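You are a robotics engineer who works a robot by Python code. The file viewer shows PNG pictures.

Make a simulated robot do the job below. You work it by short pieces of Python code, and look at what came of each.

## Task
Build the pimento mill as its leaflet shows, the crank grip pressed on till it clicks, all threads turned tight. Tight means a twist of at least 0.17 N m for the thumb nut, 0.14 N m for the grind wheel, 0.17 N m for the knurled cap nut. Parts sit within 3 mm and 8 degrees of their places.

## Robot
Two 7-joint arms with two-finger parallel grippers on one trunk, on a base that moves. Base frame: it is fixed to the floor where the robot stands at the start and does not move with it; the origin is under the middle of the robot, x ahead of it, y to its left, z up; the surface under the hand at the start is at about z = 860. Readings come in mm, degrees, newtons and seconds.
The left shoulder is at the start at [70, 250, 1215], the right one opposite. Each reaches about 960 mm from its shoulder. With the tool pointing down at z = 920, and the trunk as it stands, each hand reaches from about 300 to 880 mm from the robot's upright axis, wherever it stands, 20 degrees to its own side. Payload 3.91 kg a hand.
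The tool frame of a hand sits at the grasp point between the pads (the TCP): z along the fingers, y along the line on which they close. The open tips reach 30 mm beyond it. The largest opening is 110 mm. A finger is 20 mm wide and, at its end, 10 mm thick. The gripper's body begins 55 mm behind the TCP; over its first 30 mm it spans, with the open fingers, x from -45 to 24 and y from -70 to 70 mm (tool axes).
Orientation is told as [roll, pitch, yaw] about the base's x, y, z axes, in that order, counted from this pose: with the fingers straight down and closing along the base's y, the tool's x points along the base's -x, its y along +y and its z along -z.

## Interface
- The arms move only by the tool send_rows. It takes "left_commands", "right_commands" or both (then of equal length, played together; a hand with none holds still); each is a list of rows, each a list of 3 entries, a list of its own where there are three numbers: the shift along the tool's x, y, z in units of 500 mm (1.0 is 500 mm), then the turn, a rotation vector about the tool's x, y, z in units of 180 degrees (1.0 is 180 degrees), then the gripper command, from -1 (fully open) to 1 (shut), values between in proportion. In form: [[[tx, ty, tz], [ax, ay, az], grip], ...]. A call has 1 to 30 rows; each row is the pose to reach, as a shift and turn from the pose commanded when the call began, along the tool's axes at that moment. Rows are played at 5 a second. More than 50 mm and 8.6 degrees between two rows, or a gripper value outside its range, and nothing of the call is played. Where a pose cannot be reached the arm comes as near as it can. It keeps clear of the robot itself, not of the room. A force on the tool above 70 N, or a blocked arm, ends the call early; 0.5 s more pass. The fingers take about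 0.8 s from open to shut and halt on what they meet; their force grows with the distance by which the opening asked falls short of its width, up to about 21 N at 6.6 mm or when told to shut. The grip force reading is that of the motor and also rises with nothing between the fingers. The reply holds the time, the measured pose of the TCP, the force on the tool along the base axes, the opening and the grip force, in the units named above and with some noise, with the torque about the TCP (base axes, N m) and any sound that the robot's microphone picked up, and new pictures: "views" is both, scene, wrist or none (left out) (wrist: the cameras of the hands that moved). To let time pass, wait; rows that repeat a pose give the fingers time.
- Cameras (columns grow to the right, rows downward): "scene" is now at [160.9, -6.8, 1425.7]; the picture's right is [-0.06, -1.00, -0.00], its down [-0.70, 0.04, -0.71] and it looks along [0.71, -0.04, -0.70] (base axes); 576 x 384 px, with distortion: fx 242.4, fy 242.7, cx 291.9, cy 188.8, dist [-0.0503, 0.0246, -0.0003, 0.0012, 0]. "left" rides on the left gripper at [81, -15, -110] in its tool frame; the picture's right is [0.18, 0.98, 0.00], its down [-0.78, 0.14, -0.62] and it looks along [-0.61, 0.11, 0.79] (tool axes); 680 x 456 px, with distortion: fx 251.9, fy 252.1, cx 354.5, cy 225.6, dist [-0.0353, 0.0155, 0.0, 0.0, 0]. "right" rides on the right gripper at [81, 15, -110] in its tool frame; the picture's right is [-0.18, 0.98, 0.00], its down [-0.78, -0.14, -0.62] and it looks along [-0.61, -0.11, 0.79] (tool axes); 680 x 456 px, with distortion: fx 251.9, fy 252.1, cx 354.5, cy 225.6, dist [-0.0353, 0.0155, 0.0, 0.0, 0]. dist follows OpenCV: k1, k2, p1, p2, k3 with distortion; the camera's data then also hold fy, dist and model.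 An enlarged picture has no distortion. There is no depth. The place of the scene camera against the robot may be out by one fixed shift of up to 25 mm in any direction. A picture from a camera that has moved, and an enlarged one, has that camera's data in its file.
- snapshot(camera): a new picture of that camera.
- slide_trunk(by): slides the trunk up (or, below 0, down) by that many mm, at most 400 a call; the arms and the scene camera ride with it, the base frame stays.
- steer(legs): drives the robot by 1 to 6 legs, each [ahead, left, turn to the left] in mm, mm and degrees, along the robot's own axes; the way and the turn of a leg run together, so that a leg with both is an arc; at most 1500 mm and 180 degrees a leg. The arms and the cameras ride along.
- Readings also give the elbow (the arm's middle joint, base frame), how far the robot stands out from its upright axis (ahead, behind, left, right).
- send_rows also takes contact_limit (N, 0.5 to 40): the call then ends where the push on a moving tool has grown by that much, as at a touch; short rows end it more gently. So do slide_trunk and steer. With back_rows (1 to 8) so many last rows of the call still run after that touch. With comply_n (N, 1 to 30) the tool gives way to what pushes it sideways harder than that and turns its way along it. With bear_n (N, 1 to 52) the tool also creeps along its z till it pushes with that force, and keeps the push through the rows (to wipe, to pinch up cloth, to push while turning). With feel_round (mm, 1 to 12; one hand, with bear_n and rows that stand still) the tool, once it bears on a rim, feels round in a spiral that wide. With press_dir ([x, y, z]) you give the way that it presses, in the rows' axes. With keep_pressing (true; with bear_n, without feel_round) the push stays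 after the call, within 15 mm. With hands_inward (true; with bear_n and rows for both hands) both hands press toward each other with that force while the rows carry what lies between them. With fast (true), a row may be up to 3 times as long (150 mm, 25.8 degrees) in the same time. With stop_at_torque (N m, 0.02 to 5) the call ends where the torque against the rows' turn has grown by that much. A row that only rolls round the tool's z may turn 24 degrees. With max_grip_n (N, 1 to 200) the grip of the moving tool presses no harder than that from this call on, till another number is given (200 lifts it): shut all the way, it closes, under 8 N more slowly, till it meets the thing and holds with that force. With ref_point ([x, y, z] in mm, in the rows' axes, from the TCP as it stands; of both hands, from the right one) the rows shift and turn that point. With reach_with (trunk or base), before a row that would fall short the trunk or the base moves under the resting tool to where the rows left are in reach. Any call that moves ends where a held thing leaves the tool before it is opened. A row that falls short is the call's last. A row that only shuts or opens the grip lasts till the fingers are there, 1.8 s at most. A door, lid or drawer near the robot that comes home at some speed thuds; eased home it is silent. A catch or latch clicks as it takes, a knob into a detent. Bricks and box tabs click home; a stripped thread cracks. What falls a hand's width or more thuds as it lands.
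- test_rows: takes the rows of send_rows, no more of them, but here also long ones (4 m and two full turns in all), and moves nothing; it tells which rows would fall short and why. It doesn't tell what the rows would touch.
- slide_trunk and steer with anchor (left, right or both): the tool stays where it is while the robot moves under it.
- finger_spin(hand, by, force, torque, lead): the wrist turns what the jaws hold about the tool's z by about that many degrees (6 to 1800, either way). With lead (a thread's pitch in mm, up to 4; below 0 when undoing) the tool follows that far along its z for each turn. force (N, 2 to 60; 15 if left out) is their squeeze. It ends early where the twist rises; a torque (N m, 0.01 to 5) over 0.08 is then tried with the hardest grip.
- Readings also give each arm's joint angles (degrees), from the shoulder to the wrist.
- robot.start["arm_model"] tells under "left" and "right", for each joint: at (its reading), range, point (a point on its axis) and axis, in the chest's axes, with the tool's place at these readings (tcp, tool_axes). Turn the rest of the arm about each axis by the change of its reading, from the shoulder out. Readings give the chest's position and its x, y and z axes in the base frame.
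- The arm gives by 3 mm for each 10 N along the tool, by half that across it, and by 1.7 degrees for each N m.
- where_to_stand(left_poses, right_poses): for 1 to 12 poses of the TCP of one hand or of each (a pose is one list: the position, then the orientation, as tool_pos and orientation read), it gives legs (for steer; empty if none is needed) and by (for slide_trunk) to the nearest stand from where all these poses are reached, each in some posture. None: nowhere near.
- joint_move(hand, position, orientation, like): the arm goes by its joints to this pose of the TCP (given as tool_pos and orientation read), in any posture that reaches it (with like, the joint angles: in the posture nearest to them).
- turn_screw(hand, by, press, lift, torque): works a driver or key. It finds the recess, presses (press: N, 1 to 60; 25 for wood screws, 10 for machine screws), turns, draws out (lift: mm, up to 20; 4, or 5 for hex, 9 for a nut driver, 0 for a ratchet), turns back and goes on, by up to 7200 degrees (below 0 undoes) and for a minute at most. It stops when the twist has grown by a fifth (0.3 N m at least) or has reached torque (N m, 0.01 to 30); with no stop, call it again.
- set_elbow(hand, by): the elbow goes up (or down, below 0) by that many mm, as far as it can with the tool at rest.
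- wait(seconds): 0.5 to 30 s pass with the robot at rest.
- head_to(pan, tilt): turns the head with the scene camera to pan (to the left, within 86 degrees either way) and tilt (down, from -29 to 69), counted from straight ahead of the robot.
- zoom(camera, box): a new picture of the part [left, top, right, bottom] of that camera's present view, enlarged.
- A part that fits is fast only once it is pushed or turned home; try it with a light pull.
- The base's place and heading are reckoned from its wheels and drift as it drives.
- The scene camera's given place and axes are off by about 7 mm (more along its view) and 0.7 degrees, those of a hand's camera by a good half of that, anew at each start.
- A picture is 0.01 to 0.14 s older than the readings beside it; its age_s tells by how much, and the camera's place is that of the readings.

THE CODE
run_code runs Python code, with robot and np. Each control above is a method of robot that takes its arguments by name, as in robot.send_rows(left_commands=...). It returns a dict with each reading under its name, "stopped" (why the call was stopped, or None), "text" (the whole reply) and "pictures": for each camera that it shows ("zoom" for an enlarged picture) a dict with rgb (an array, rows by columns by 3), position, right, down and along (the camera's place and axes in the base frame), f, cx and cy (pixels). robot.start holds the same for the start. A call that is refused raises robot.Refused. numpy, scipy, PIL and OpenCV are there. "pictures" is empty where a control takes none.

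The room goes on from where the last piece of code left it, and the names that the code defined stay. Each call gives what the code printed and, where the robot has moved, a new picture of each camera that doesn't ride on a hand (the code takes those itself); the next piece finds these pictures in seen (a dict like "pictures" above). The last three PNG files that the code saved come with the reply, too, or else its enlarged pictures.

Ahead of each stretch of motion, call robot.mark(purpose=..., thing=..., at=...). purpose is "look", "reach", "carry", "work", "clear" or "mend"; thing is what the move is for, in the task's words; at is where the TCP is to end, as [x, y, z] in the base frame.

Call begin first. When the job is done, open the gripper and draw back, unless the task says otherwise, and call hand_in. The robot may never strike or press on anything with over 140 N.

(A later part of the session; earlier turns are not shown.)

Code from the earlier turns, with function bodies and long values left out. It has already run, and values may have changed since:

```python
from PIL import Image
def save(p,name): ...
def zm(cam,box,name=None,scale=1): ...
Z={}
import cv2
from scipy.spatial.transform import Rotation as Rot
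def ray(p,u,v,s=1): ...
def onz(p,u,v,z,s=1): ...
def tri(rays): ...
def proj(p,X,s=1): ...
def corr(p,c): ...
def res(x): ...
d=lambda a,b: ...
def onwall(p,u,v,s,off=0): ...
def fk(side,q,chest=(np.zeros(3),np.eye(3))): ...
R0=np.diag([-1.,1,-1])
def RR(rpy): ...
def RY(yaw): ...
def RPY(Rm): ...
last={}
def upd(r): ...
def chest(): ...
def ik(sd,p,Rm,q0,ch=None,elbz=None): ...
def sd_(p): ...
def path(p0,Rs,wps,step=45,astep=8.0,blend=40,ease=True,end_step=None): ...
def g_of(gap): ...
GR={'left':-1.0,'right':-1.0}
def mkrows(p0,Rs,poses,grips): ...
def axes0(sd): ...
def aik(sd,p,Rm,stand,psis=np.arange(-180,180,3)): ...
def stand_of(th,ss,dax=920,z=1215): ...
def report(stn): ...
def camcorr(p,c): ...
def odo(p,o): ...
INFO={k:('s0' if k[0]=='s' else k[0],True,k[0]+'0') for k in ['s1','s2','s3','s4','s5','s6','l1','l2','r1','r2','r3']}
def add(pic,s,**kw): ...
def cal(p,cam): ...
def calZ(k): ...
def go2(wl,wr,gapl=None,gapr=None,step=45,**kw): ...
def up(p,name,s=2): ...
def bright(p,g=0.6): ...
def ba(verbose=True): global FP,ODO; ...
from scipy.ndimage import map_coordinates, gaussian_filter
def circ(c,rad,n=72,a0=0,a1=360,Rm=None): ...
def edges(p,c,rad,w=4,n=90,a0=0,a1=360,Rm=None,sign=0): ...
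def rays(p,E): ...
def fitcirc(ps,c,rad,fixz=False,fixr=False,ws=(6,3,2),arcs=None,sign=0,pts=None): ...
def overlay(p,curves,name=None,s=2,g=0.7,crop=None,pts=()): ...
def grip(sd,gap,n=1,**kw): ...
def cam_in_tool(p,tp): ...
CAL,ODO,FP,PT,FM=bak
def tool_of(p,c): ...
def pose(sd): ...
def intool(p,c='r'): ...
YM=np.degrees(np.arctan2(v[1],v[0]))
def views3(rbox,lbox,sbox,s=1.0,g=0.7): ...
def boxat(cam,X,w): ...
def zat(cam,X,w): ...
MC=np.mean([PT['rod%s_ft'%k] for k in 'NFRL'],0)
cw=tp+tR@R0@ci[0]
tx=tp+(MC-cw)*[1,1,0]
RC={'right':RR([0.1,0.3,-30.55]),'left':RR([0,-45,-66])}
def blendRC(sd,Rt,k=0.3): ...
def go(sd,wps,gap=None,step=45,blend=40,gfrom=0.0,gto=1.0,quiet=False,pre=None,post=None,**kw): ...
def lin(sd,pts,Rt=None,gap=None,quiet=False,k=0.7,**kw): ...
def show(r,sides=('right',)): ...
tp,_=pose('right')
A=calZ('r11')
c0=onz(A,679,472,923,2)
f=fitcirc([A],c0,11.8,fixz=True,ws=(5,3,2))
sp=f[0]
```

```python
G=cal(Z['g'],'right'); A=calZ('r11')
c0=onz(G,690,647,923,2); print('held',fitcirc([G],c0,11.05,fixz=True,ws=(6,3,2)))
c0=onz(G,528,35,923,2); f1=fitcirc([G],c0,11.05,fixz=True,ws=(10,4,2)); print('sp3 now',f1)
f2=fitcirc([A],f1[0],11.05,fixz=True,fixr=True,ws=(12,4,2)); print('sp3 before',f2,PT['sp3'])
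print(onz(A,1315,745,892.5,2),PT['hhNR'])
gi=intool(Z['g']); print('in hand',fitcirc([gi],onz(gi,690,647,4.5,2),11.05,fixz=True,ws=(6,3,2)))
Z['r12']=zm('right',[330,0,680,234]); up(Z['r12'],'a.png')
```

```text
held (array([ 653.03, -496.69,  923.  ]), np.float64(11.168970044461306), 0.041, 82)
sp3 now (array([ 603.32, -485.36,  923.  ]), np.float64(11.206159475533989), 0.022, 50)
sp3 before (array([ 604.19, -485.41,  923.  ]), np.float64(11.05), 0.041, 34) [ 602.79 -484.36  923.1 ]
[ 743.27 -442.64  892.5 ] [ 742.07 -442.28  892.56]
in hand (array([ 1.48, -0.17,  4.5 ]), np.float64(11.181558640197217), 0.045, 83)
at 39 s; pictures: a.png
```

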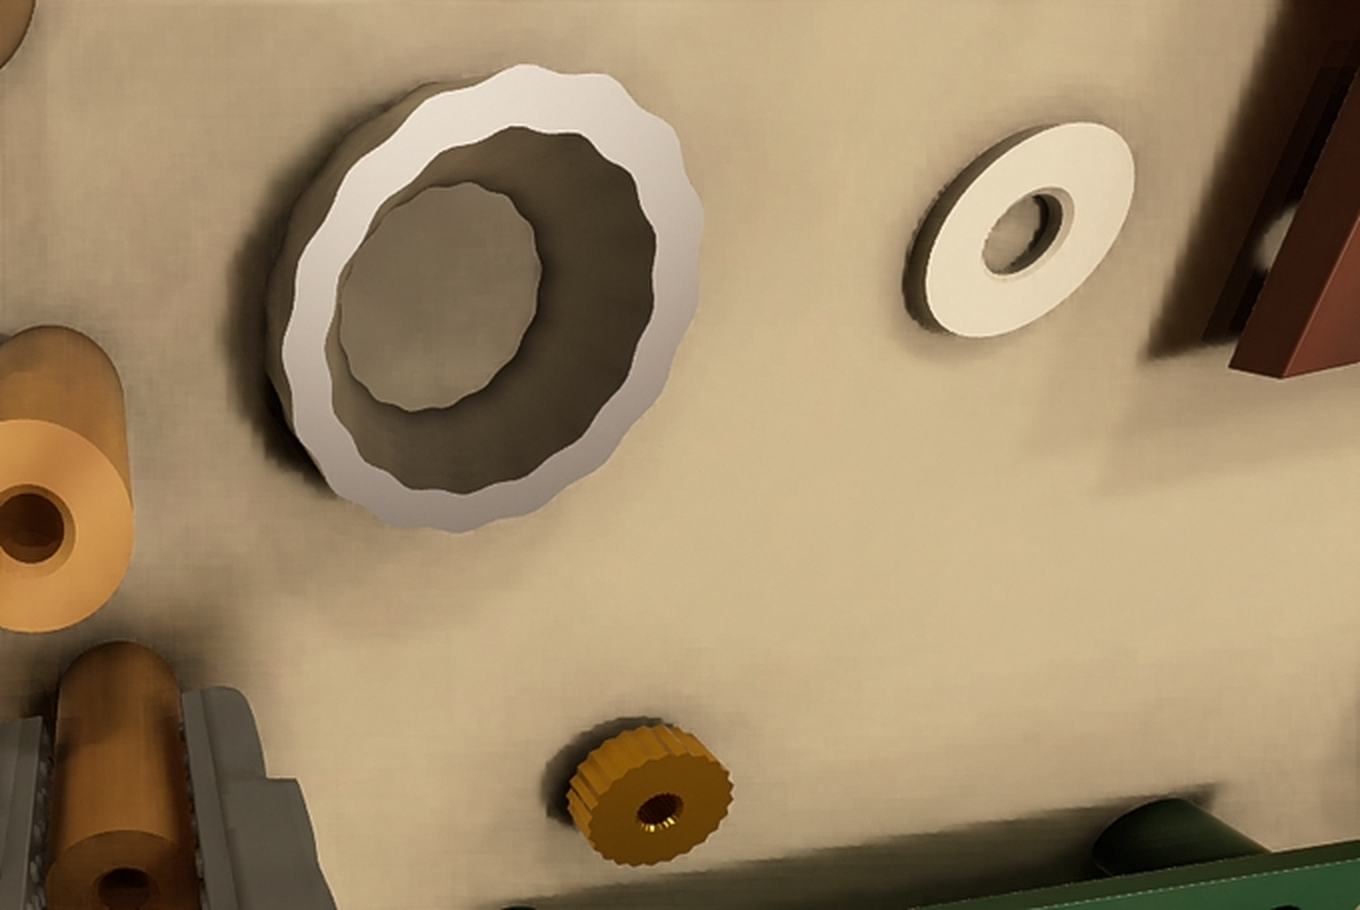

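```python
def silh(p,c,rad,z0,z1,w=5,n=24):
    """bearing of a vertical cylinder. returns lateral offset from c (mm, along lat), radius, lat, edge points"""
    img=gaussian_filter(np.sqrt(p['rgb'].astype(float))*16,(0.7,0.7,0))
    o=p['position']; v=np.array([c[0]-o[0],c[1]-o[1],0.]); D=np.linalg.norm(v); v/=D; lat=np.array([-v[1],v[0],0])
    zs=np.linspace(z0,z1,n); offs=[]
    t=rad/np.sqrt(1-(rad/D)**2); s=np.arange(-w,w+1e-6,0.05)
    for sg in(1,-1):
        X=np.array([c[0],c[1],0.])+zs[:,None,None]*np.array([0,0,1.])+(sg*t+s)[None,:,None]*lat
        U=proj(p,X.reshape(-1,3)).reshape(n,len(s),2)
        val=np.stack([map_coordinates(img[...,k],[U[...,1],U[...,0]],order=1,mode='nearest') for k in range(3)],-1)
        pxmm=np.linalg.norm(U[n//2,-1]-U[n//2,0])/(2*w); h=max(1,int(round(0.7/pxmm/0.05)))
        m=np.linalg.norm(val[:,2*h:]-val[:,:-2*h],axis=-1); m=np.sqrt(m).mean(0)**2; ss=s[h:-h]; j=m.argmax()
        k=np.abs(ss-ss[j])<0.8/pxmm; wgt=np.clip(m[k]-0.7*m[j],0,None)
        offs.append((sg*t+(ss[k]*wgt).sum()/wgt.sum(),m[j]/np.median(m)))
    return (offs[0][0]+offs[1][0])/2,(offs[0][0]-offs[1][0])/2,lat,(round(offs[0][1],1),round(offs[1][1],1))
def axis_of(ps,c,rad,z0,z1,w=3,tag=''):
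    c=np.array(c,float)[:2]; A_=[];b_=[]
    for p in ps:
        o,r_,lat,q=silh(p,c,rad,z0,z1,w); print('   %s off %.2f r %.2f q %s'%(tag,o,r_,q)); A_.append(lat[:2]); b_.append(o)
    A_=np.array(A_); b_=np.array(b_)
    return c+np.linalg.lstsq(A_,b_,rcond=None)[0]
def cyl(c,rad,z0,z1): return np.vstack([circ([c[0],c[1],z0],rad,36),circ([c[0],c[1],z1],rad,36)])
def pair(X,wl=114,ws=96):
    return cal(zat('left',X,wl),'left'),cal(zat('scene',X,ws),'scene')
def tiles(ps,curves,X,half,name,size=560,g=0.7,flip=True):
    out=[]
    for p in ps:
        u=proj(p,X)[0]; hp=half*p['f']/((np.array(X)-p['position'])@p['along']); s=size/(2*hp)
        M=np.array([[s,0,size/2-s*u[0]],[0,s,size/2-s*u[1]]]); 
        if flip and p['down'][2]>0: M=np.array([[-s,0,size/2+s*u[0]],[0,-s,size/2+s*u[1]]])
        im=cv2.warpAffine(bright(p,g),M,(size,size),flags=cv2.INTER_CUBIC)
        cols=[(0,255,255),(255,0,255),(0,255,0),(60,60,255),(255,255,0),(255,0,0)]
        for i,C in enumerate(curves):
            for q in proj(p,C)@M[:,:2].T+M[:,2]:
                if np.all(np.abs(q)<1e4): cv2.circle(im,(int(q[0]*16),int(q[1]*16)),16,cols[i%6],-1,cv2.LINE_AA,4)
        out.append(im)
    Image.fromarray(np.hstack(out)).save(name)
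ROD={k:PT['rod%s_tip'%k].copy() for k in 'NRFL'}
ih=np.array([1.4,-0.15,4.6]); yw=-15
def tool_for(X,ih,yw): return np.array(X)-RY(yw)@R0@ih
tgt=tool_for(ROD['N']+[0,0,7+57.7],ih,yw)
robot.mark(purpose='carry',thing='spacer',at=[tgt[0],tgt[1],937])
p0,_=pose('right')
r=go('right',[((p0[0],p0[1],1000),None),((650,-100,1050),None),(tgt+[0,0,10],RY(yw)),(tgt,None)],blend=45)
def spacer_check(k):
    tp,tR=pose('right'); top=tp+tR@R0@ih; bot=top+57.7*tR[:,2]
    ps=pair(ROD[k]+[0,0,5]); 
    a_=axis_of(ps,bot,11,bot[2]+6,bot[2]+16,w=2.5,tag='spacer'); b_=axis_of(ps,ROD[k],3,ROD[k][2]-50,ROD[k][2]-20,w=2.2,tag='rod')
    print('spacer model',bot,'seen',a_,'rod model',ROD[k],'seen',b_,'shift',b_-a_)
    R_=cal(zat('right',bot,114),'right')
    tiles(list(ps)+[R_],[cyl(a_,11,bot[2],bot[2]+15),cyl(b_,3,ROD[k][2]-30,ROD[k][2]-1)],ROD[k],40,'a.png',size=500)
    return b_-a_
sh=spacer_check('N')
```

```text
t 44.4 stopped: 
  right [ 696.2  264.6 1044.6] F [-0.1  0.  -0.2] T [-0.01 -0.01 -0.03] gap 20.6 20.9 q [  73   14  -77   97   75 -100  111] elb [ 707 -105 1180]
   rows 22 true [ 695.75  263.84 1048.79] [ -0.11   0.03 -15.  ] err [ 1.48 -0.01  1.4 ]
   spacer off -1.50 r 10.89 q (np.float64(5.7), np.float64(16.8))
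   spacer off 2.05 r 10.84 q (np.float64(6.6), np.float64(3.8))
   rod off -0.27 r 2.99 q (np.float64(1.7), np.float64(2.4))
   rod off 0.35 r 3.03 q (np.float64(22.1), np.float64(6.6))
spacer model [697.01 263.24 995.69] seen [695.14 264.58] rod model [695.58 263.35 987.3 ] seen [695.25 263.57] shift [ 0.11 -1.01]
at 44 s; pictures: scene, a.png
```

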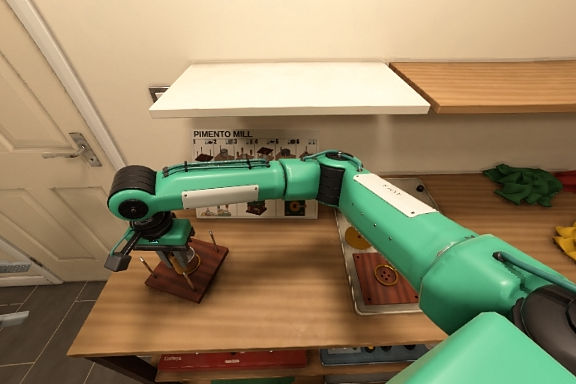

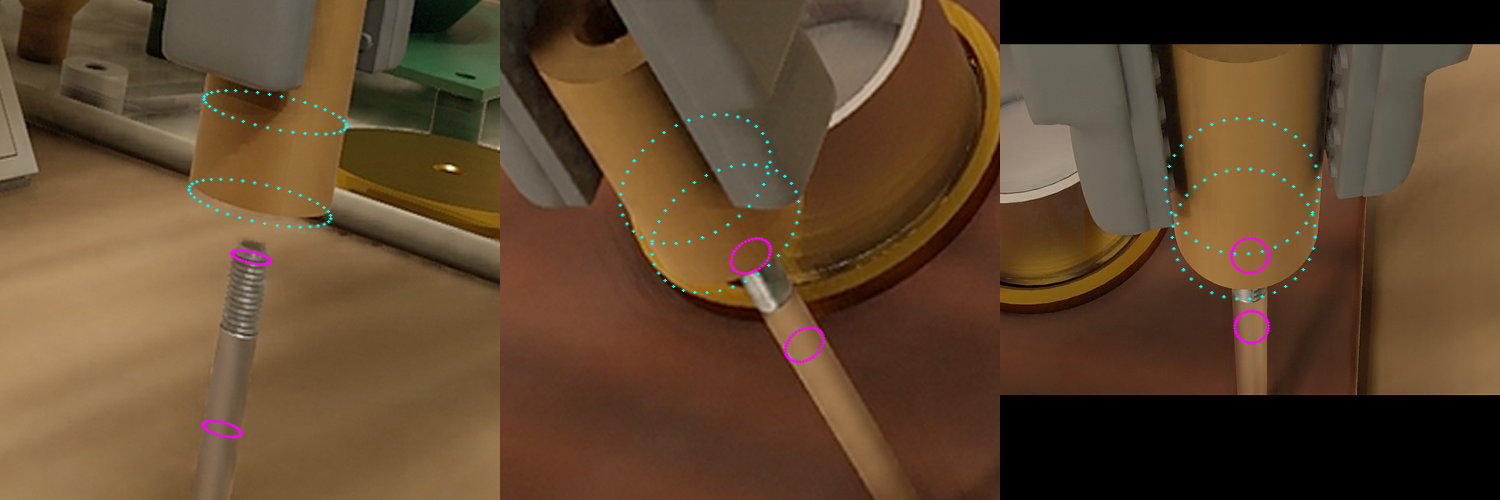

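```python
def slide_down(sh,dist,first=4,limit=6,stepz=10,tail=(3,3,2),Rt=None):
    tp,_=pose('right'); q=tp+[sh[0],sh[1],0]
    zs=[first]; main=dist-sum(tail[:-1]); n=max(1,int(np.ceil((main-first)/stepz)))
    zs+=list(np.linspace(first,main,n+1)[1:]); 
    for t in tail: zs.append(zs[-1]+t)
    return lin('right',[q-[0,0,z] for z in zs],contact_limit=limit,Rt=Rt)
r=slide_down(sh,111.5)
ps=pair(ROD['N']-[0,0,70]); tiles(ps,[],ROD['N']-[0,0,60],60,'a.png')
```

```text
t 49.3 stopped: stopped in row 13 (right hand): the force on the tool changed by as much as was asked; the commanded pose now 
  right [696.6 262.9 944. ] F [-0.2  0.3 -1.6] T [-0.01  0.03  0.  ] gap 20.4 21.5 q [ 67  14 -83  94  67 -92 108] elb [ 692 -111 1129]
   true [695.85 260.95 946.55] [ -0.27   0.08 -15.03]
at 49 s; pictures: scene, a.png
```

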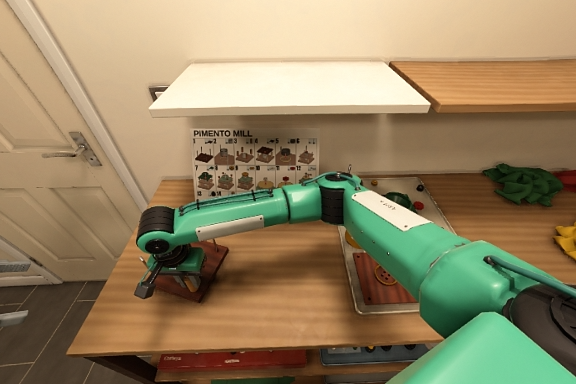

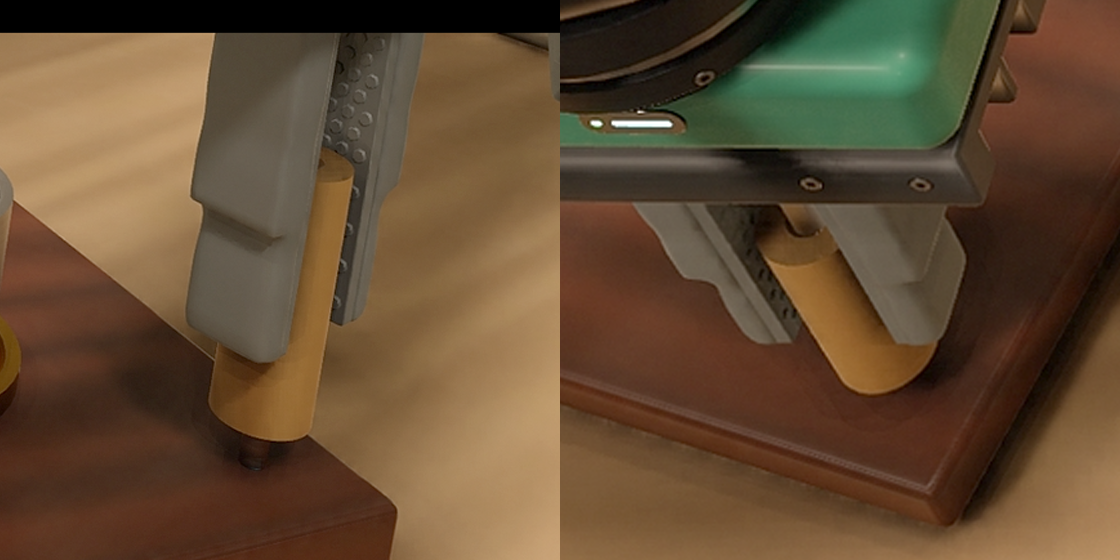

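```python
A=cal(zat('left',ROD['N'],114),'left'); B=cal(zm('right',[280,150,440,290]),'right')
tiles([A],[cyl(ROD['N'],3,970,987)],ROD['N'],40,'a.png',size=700); overlay(B,[],'b.png',s=1.5)
print(r['text'])
```

```text
time: 49.3
left_tool_pos: [665.7, 537.3, 1085.3]
left_orientation: [0.0, -45.1, -66.0]
left_ft_force: [-0.5, -0.5, -0.4]
left_ft_torque: [0.0, 0.01, 0.04]
left_finger_gap: 109.9
left_grasp_force: 0.0
left_joint angles: [67.4, 68.2, -70.6, 101.5, 118.8, -62.5, -58.9]
left_elbow: [248.2, 743.1, 1224.5]
right_tool_pos: [696.6, 262.9, 944.0]
right_orientation: [-0.2, 0.1, -15.0]
right_ft_force: [-0.2, 0.3, -1.6]
right_ft_torque: [-0.01, 0.03, 0.0]
right_finger_gap: 20.4
right_grasp_force: 21.5
right_joint angles: [66.6, 13.9, -83.0, 93.6, 67.3, -92.4, 108.1]
right_elbow: [692.5, -111.3, 1128.6]
right joints allow a turn about the tool's z of: [80.0, -280.0]
trunk travel left (down, up): [-718.0, 222.0]
robot x, y, heading: [196.2, 94.2, 15.3]
stands out: [645.0, 290.0, 694.0, 391.0]
chest position: [195.0, 93.5, 1282.4]
chest axes: [[0.9643, 0.2647, -0.0037], [-0.2647, 0.9643, -0.0017], [0.0031, 0.0026, 1.0]]
head pan, tilt: [-29.9, 42.1]
stopped in row 13 (right hand): the force on the tool changed by as much as was asked; the commanded pose now lies on the row's line, as far along as the tool got
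at 49 s; pictures: a.png, b.png
```

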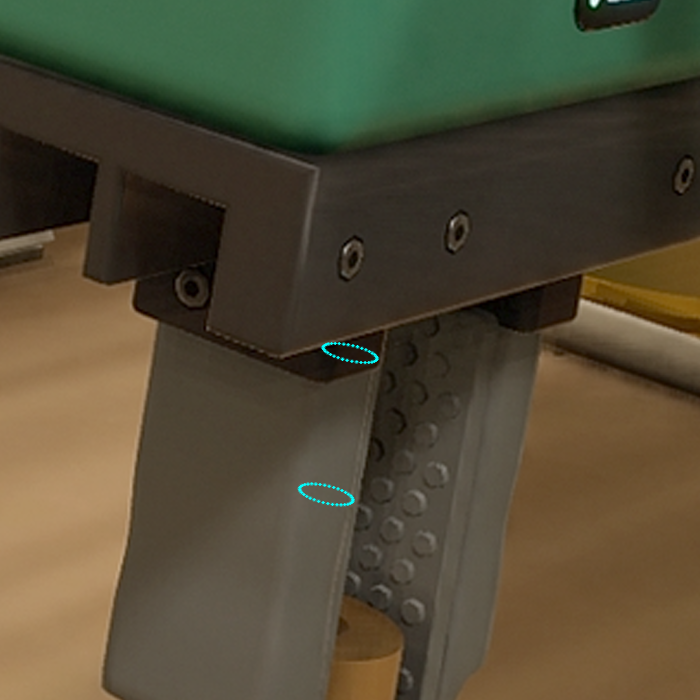

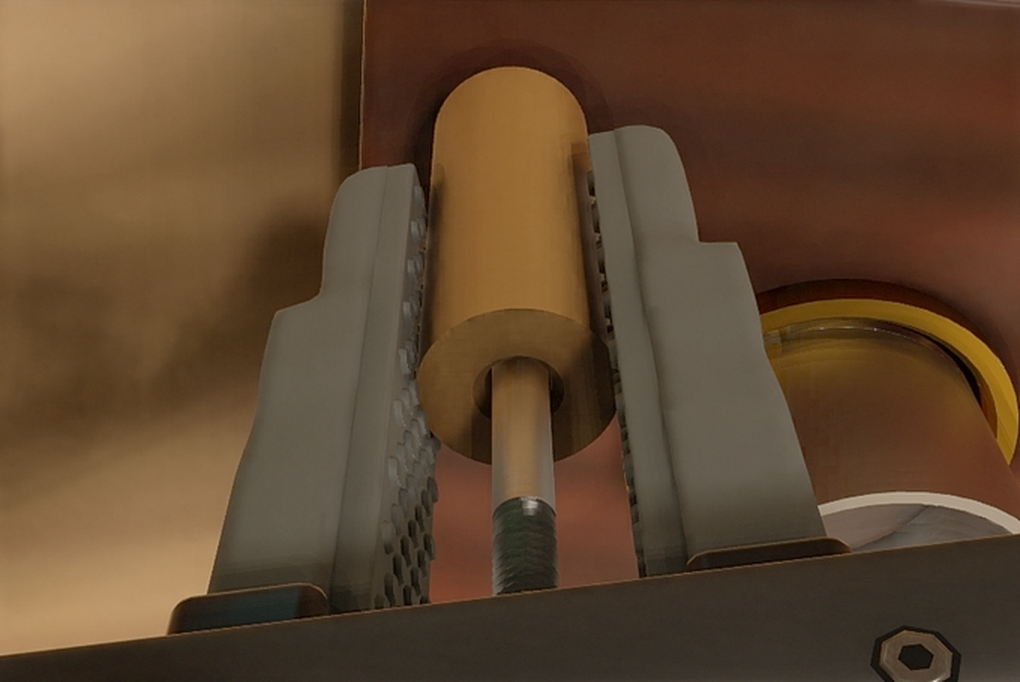

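```python
def leave_and_reach(thing,nxt,target,hover,yaw,gap_open,gap_next,zup,via=((680,0,1040),),zmid=1000):
    tp,_=pose('right')
    robot.mark(purpose='clear',thing=thing,at=[tp[0],tp[1],zup]); grip('right',gap_open)
    robot.mark(purpose='reach',thing=nxt,at=[float(v) for v in target])
    w=[((tp[0],tp[1],zup),None)]+[(v,None) for v in via]+[((target[0],target[1],zmid),RY(yaw)),((target[0],target[1],hover),None)]
    return go('right',w,gap=gap_next,gfrom=0.3,blend=40)
sp=PT['sp3']+[0.8,-0.6,0]
r=leave_and_reach('spacer','spacer',[sp[0],sp[1],930],965,-15,44,44,1045)
def find_top(X,rad,w=200,ws=(14,5,2),fixr=False,name='a.png'):
    A=cal(zat('right',X,w),'right'); f=fitcirc([A],X,rad,fixz=True,fixr=fixr,ws=ws); print('found',f)
    return f,A
f,A=find_top(sp,11.05)
ps=pair(ROD['N']-[0,0,70]); tiles(ps,[cyl(ROD['N'],11,884.5,942.2)],ROD['N']-[0,0,60],60,'b.png'); tiles([A],[circ(*f[:2])],f[0],30,'a.png',size=400)
```

```text
t 49.9 stopped: 
  right [696.3 263.4 944.2] F [0.2 0.2 0.2] T [ 0.    0.03 -0.04] gap 43.5 0.0 q [ 67  14 -83  94  67 -92 108] elb [ 694 -110 1128]
t 55.5 stopped: 
  right [ 602.4 -483.8  962.3] F [ 0.1 -0.6 -0.9] T [-0.01  0.01  0.03] gap 43.5 0.0 q [ 56 115 -92 112  92 -54  26] elb [ 302 -522 1368]
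   rows 22 true [ 603.98 -485.    964.73] [ -0.15  -0.06 -15.03] err [ 0.39 -0.05 -0.27]
found (array([ 604.26, -485.63,  923.1 ]), np.float64(11.070427828941142), 0.05, 89)
at 56 s; pictures: scene, b.png, a.png
```

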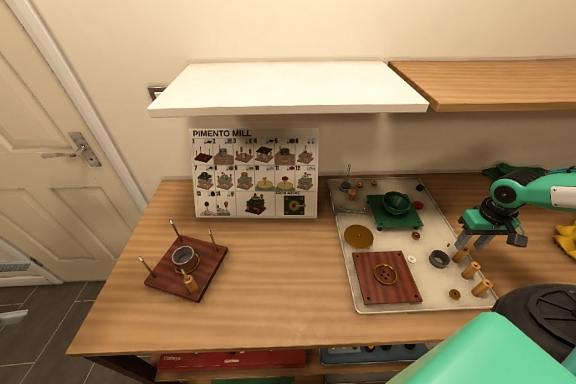

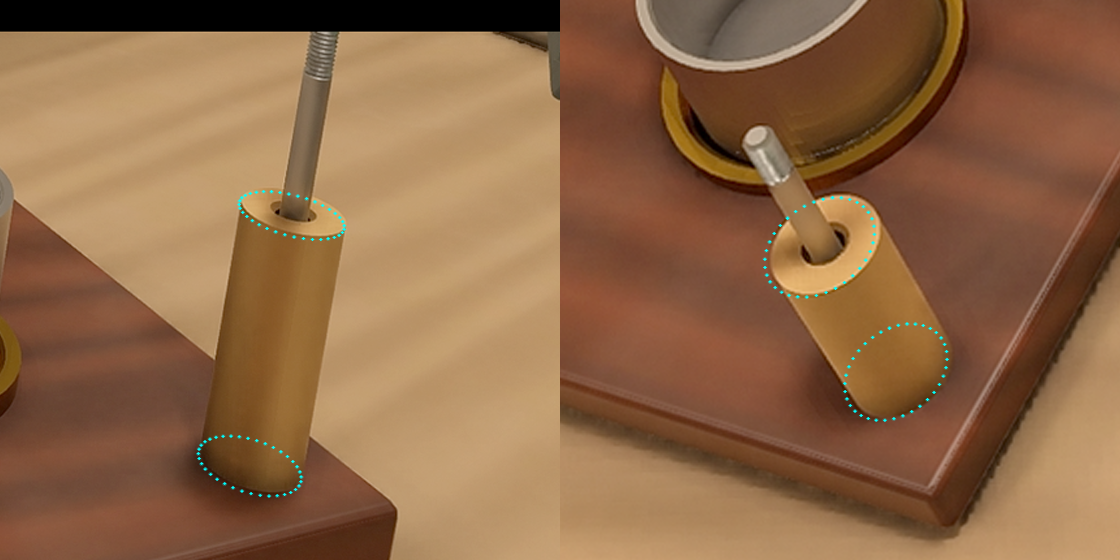

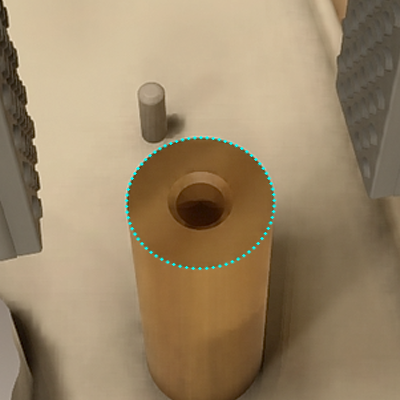

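```python
def pick_spacer(sp,k,zg,yw=-15,clear=7):
    global ih
    r=go('right',[((sp[0],sp[1],952),RY(-15)),((sp[0],sp[1],zg),None)],step=30,blend=10,post=(None,4))
    assert 18<r['right_finger_gap']<23
    gi=intool(zm('right',[290,130,430,270])); tp,_=pose('right')
    f=fitcirc([gi],[0,0,923.3-tp[2]],11.1,fixz=True,ws=(20,6,2)); print('in hand',f); ih=f[0]
    tgt=tool_for(ROD[k]+[0,0,clear+57.7],ih,yw)
    robot.mark(purpose='carry',thing='spacer',at=[tgt[0],tgt[1],zg+19])
    return tp,tgt
sp=f[0]
p0,tgt=pick_spacer(sp,'L',930)
r=go('right',[((p0[0],p0[1],1012),None),((650,-100,1060),None),(tgt+[0,0,10],RY(-15)),(tgt,None)],blend=40)
sh=spacer_check('L')
```

```text
t 57.7 stopped: 
  right [ 604.4 -484.7  926.1] F [ 1.1 -0.4 -0.4] T [ 0.02 -0.03 -0.03] gap 20.9 20.7 q [ 54 112 -95 110  90 -50  27] elb [ 322 -527 1357]
   rows 8 true [ 603.79 -484.    929.3 ] [ -0.18  -0.04 -15.08] err [-0.47  1.62 -0.7 ]
in hand (array([-0.15, -0.09, -6.  ]), np.float64(11.105706482931435), 0.049, 82)
t 63.6 stopped: 
  right [ 758.5  368.2 1059.3] F [ 0.4 -0.1  0.2] T [ 0.03  0.02 -0.03] gap 20.3 20.5 q [ 79  -1 -79  69  75 -96  99] elb [ 698    0 1213]
   rows 24 true [ 759.76  368.14 1060.08] [  0.22  -0.1  -14.97] err [ 0.47 -1.79  2.21]
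   spacer off -1.27 r 10.98 q (np.float64(13.1), np.float64(10.3))
   spacer off 0.86 r 11.00 q (np.float64(16.0), np.float64(23.4))
   rod off -1.13 r 2.99 q (np.float64(17.4), np.float64(5.3))
   rod off 0.15 r 2.98 q (np.float64(6.2), np.float64(8.8))
spacer model [759.77 368.3  996.38] seen [758.3  368.33] rod model [759.13 369.88 987.17] seen [758.13 369.36] shift [-0.18  1.03]
at 64 s; pictures: scene, a.png
```

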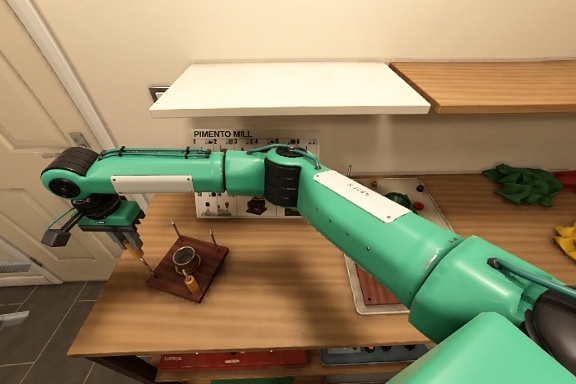

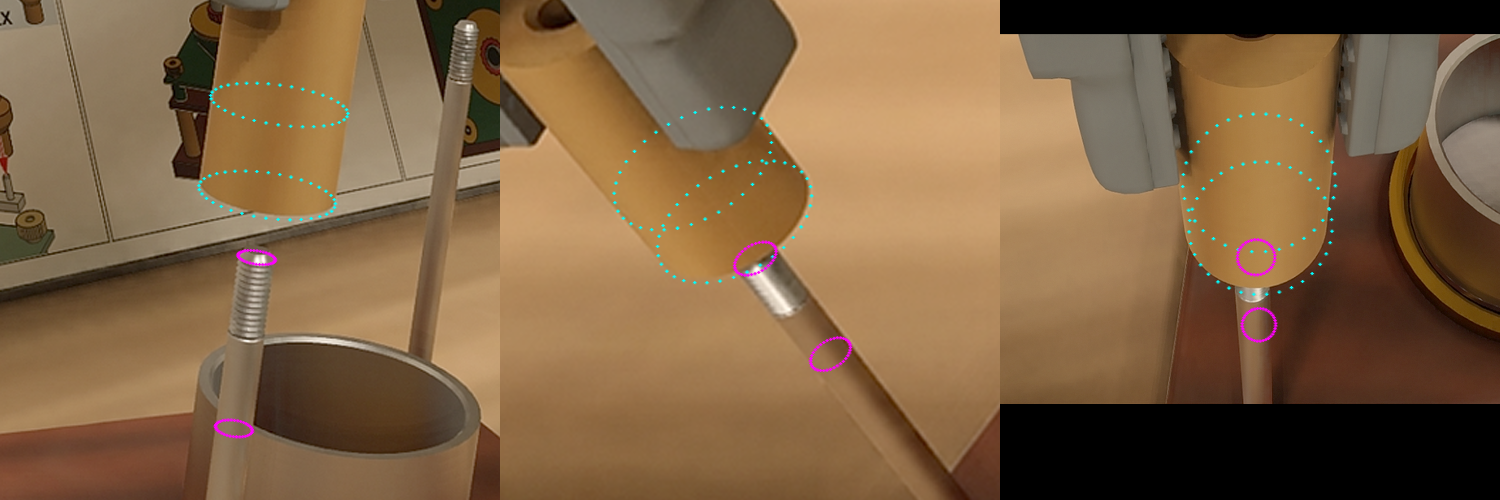

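```python
r=slide_down(sh,112)
ps=pair(ROD['L']-[0,0,70]); tiles(ps,[cyl(ROD['L'],11,884.5,942.2)],ROD['L']-[0,0,60],60,'a.png')
```

```text
t 68.7 stopped: 
  right [758.2 369.4 946. ] F [0.7 1.5 1.4] T [ 0.04 -0.04 -0.02] gap 20.3 21.0 q [ 71  -2 -84  64  70 -88  96] elb [ 682    1 1157]
   true [759.1  368.67 948.19] [  0.17  -0.1  -15.04]
at 69 s; pictures: scene, a.png
```

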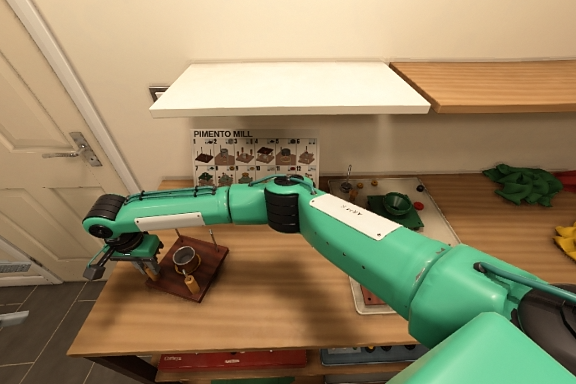

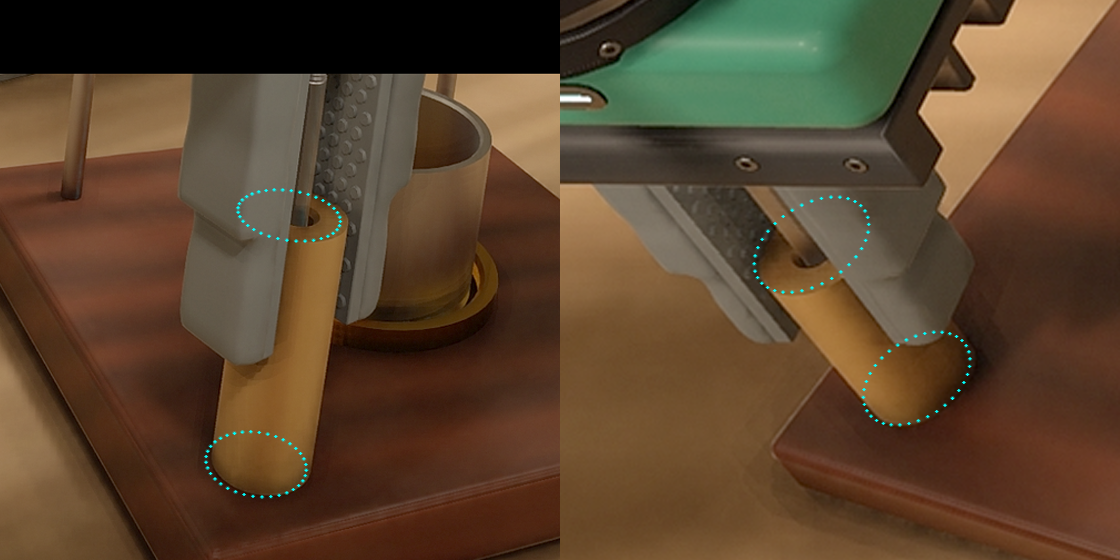

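```python
tp,tR=pose('right'); W=tp-190*tR[:,2]; El=np.array(last['right_elbow']); fd=(W-El)/np.linalg.norm(W-El); ax=np.cross(fd,tR[:,2]); ax/=np.linalg.norm(ax)
if ax[0]>0: ax=-ax
print(W,El,fd,ax)
A=cal(zm('scene',[70,165,250,285]),'scene')
Rm=np.array([np.cross([0,0,1],ax),[0,0,1],ax]).T
overlay(A,[circ(W+ax*45,40,Rm=Rm),circ(W,40,Rm=Rm),circ(W-ax*45,40,Rm=Rm)],'a.png',s=2.5,pts=[W+ax*45,W+ax*55])
B=cal(zm('scene',[140,85,215,135]),'scene'); overlay(B,[],'b.png',s=2)
Z['t6']=zm('scene',[400,85,475,135]); up(Z['t6'],'c.png')
```

```text
[ 758.64  368.2  1138.19] [ 682.     0.7 1157.2] [ 0.2   0.98 -0.05] [-0.98  0.2  -0.  ]
at 69 s; pictures: a.png, b.png, c.png
```

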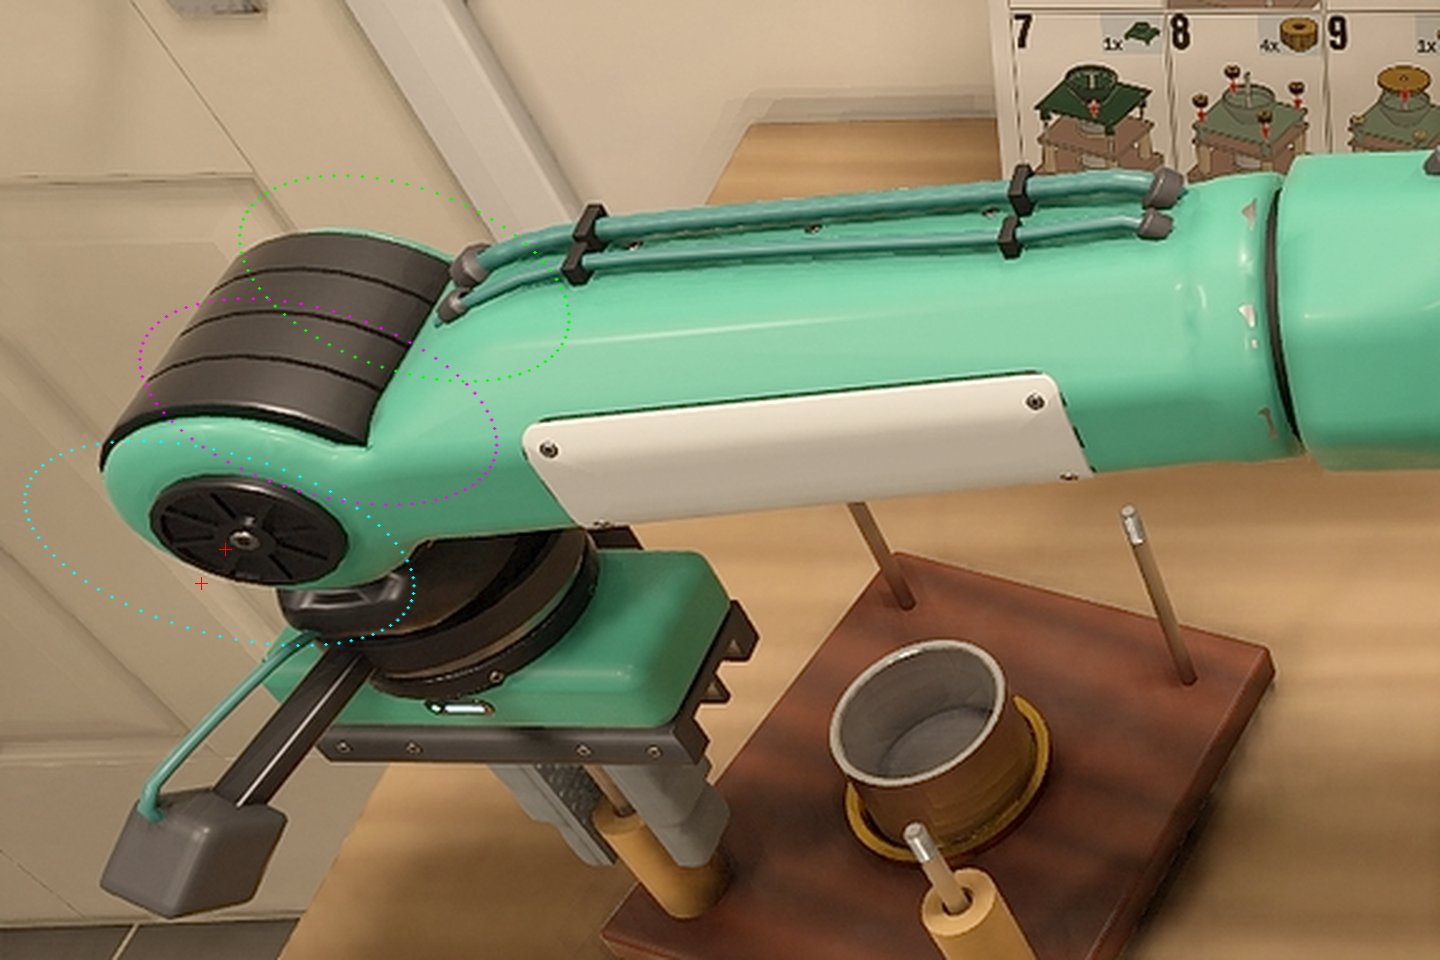

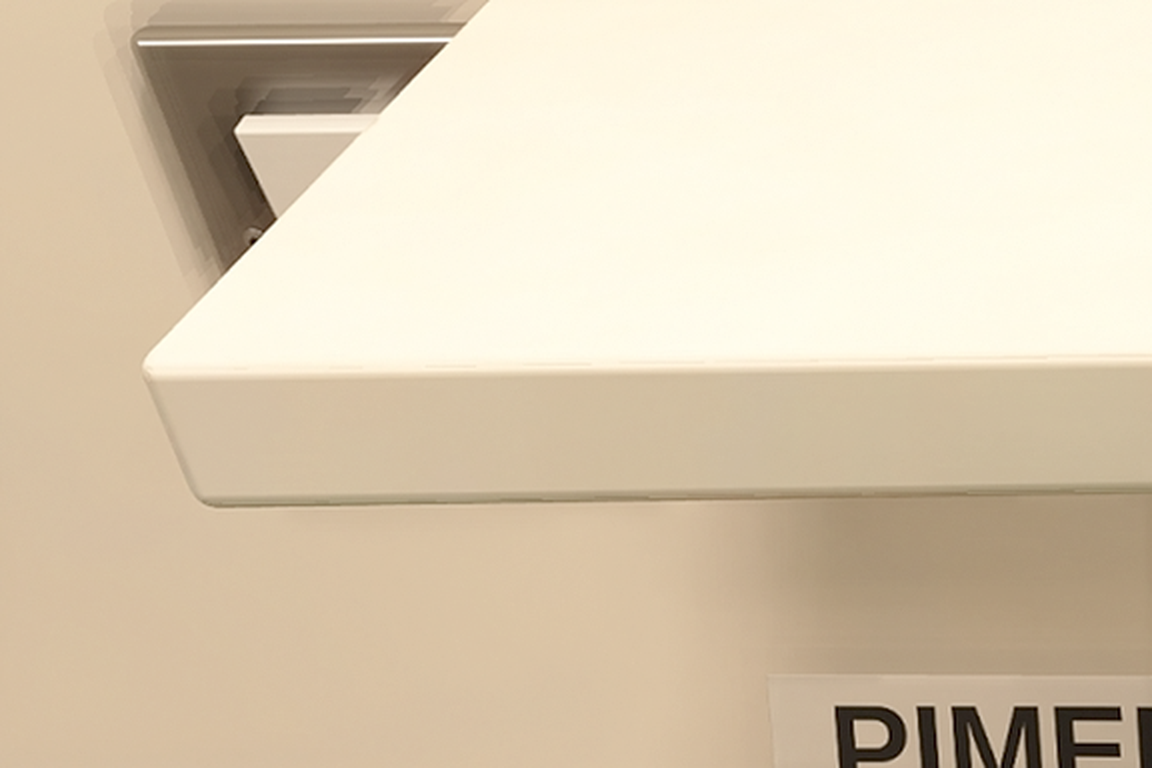

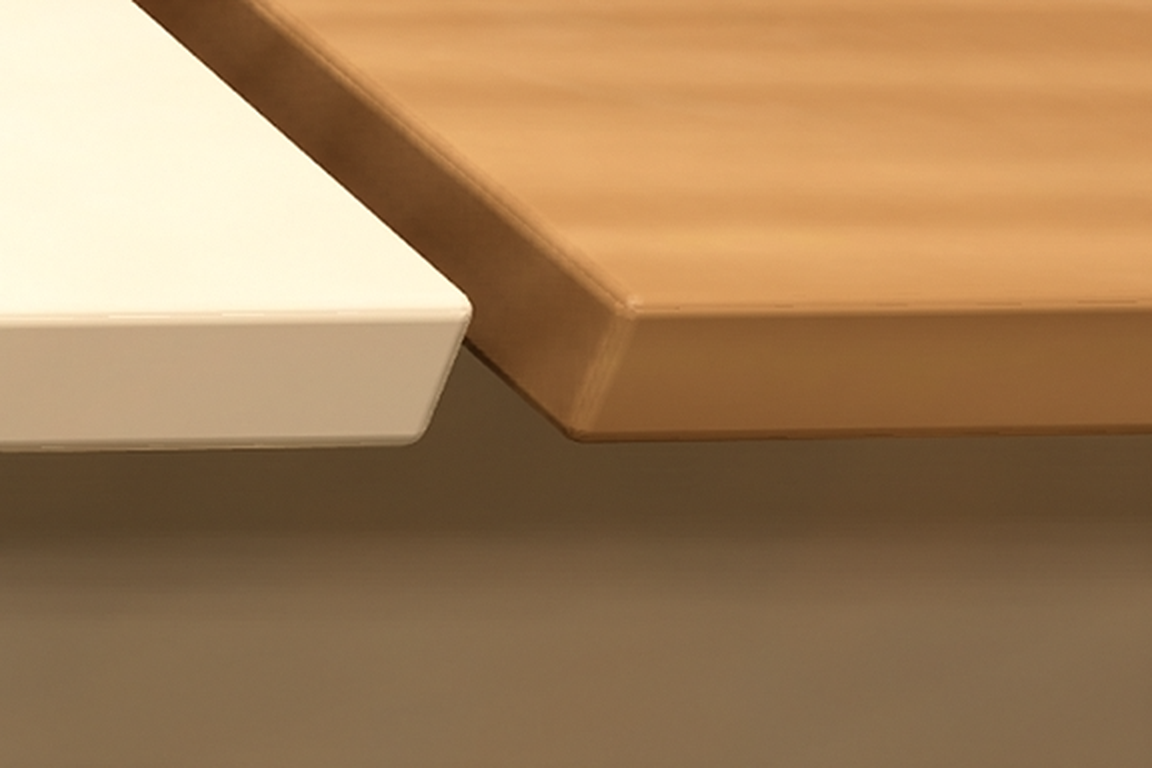

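```python
sp=PT['sp2']+[1.2,-0.9,0]
r=leave_and_reach('spacer','spacer',[sp[0],sp[1],930],965,-15,44,44,1045,via=((680,20,1045),))
f,A=find_top(sp,11.05); assert abs(f[1]-11.05)<0.3 and f[2]<0.1
p0,tgt=pick_spacer(f[0],'R',930,clear=6)
r=go('right',[((p0[0],p0[1],1012),None),((660,-150,1055),None),(tgt+[0,0,5],RY(-15)),(tgt,None)],blend=40)
sh=spacer_check('R')
```

```text
t 69.3 stopped: 
  right [758.3 368.7 944.4] F [0.5 0.2 0.1] T [ 0.01 -0.03  0.  ] gap 43.9 0.0 q [ 71  -2 -84  64  70 -88  96] elb [ 680    2 1157]
t 75.3 stopped: 
  right [ 553.9 -473.9  959.4] F [-0.2 -0.7  0.9] T [0.   0.01 0.01] gap 43.9 0.1 q [ 58 121 -97 118  88 -52  27] elb [ 264 -516 1381]
   rows 25 true [ 555.54 -473.91  962.11] [  0.17   0.03 -14.92] err [ 0.43  0.78 -2.89]
found (array([ 555.36, -473.91,  923.06]), np.float64(11.030089814986065), 0.048, 88)
t 77.5 stopped: 
  right [ 554.  -474.2  926.9] F [ 0.3 -0.2 -0.5] T [-0.03 -0.02 -0.02] gap 20.1 21.1 q [  57  117 -101  116   86  -47   29] elb [ 284 -520 1372]
   rows 8 true [ 554.8  -474.73  930.06] [  0.15   0.15 -15.1 ] err [-0.56 -0.82  0.06]
in hand (array([ 0.28, -0.09, -6.76]), np.float64(11.083601359545554), 0.05, 82)
t 82.4 stopped: 
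  right [ 802.1  200.7 1056.2] F [0.  0.2 1.1] T [ 0.02 -0.03  0.01] gap 20.1 21.1 q [ 75  22 -74  89  76 -99  95] elb [ 712 -161 1191]
   rows 20 true [ 801.81  198.75 1059.93] [  0.1    0.03 -15.08] err [ 0.11 -1.49  2.29]
   spacer off 1.14 r 11.95 q (np.float64(1.6), np.float64(8.5))
   spacer off 1.49 r 10.85 q (np.float64(2.8), np.float64(19.9))
   rod off 0.09 r 2.96 q (np.float64(3.3), np.float64(6.9))
   rod off -0.35 r 2.97 q (np.float64(4.8), np.float64(5.5))
spacer model [802.06 198.72 995.47] seen [802.57 200.38] rod model [801.95 200.09 987.19] seen [802.18 199.79] shift [-0.39 -0.6 ]
at 82 s; pictures: scene, a.png
```

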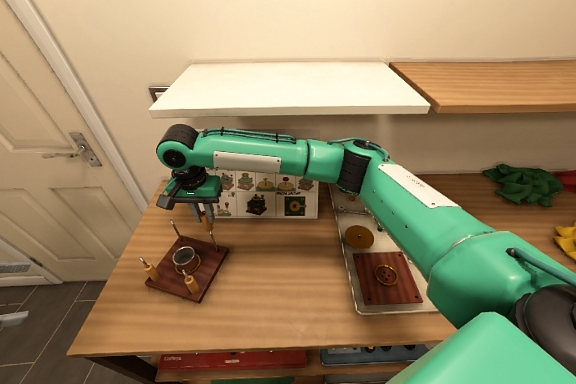

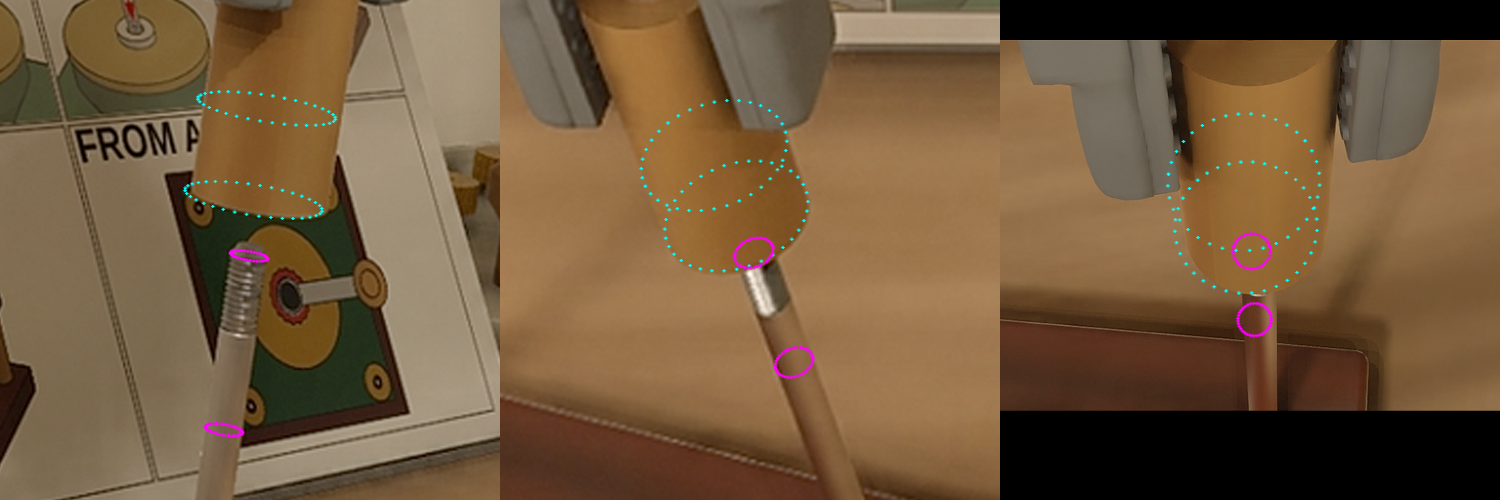

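```python
def axis_of(ps,c,rad,z0,z1,w=3,tag=''):
    c=np.array(c,float)[:2]; A_=[];b_=[]
    for p in ps:
        o,r_,lat,q=silh(p,c,rad,z0,z1,w); fl=''
        if abs(r_-rad)>0.35: o=(o+r_-rad) if q[0]>q[1] else (o-r_+rad); fl='one edge'
        print('   %s off %.2f r %.2f q %.1f %.1f'%(tag,o,r_,*q),fl); A_.append(lat[:2]); b_.append(o)
    return c+np.linalg.lstsq(np.array(A_),np.array(b_),rcond=None)[0]
sh=spacer_check('R')
r=slide_down(sh,111)
ps=pair(ROD['R']-[0,0,70]); tiles(ps,[cyl(ROD['R'],11,884.5,942.2)],ROD['R']-[0,0,60],60,'b.png')
```

```text
spacer off 0.19 r 11.95 q 1.6 8.9 one edge
   spacer off 1.48 r 10.86 q 2.9 21.1 
   rod off 0.09 r 2.96 q 3.4 6.8 
   rod off -0.35 r 2.97 q 4.9 5.3 
spacer model [802.06 198.72 995.47] seen [801.64 200.14] rod model [801.95 200.09 987.19] seen [802.18 199.78] shift [ 0.54 -0.36]
t 88.0 stopped: stopped in row 15 (right hand): the force on the tool changed by as much as was asked; the commanded pose now 
  right [801.7 200.5 945.2] F [ 1.4  1.6 -0.4] T [-0.03 -0.02 -0.04] gap 20.1 20.9 q [ 67  21 -79  85  68 -90  92] elb [ 699 -161 1138]
   true [802.17 198.73 947.25] [  0.14   0.01 -15.06]
at 88 s; pictures: scene, a.png, b.png
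```

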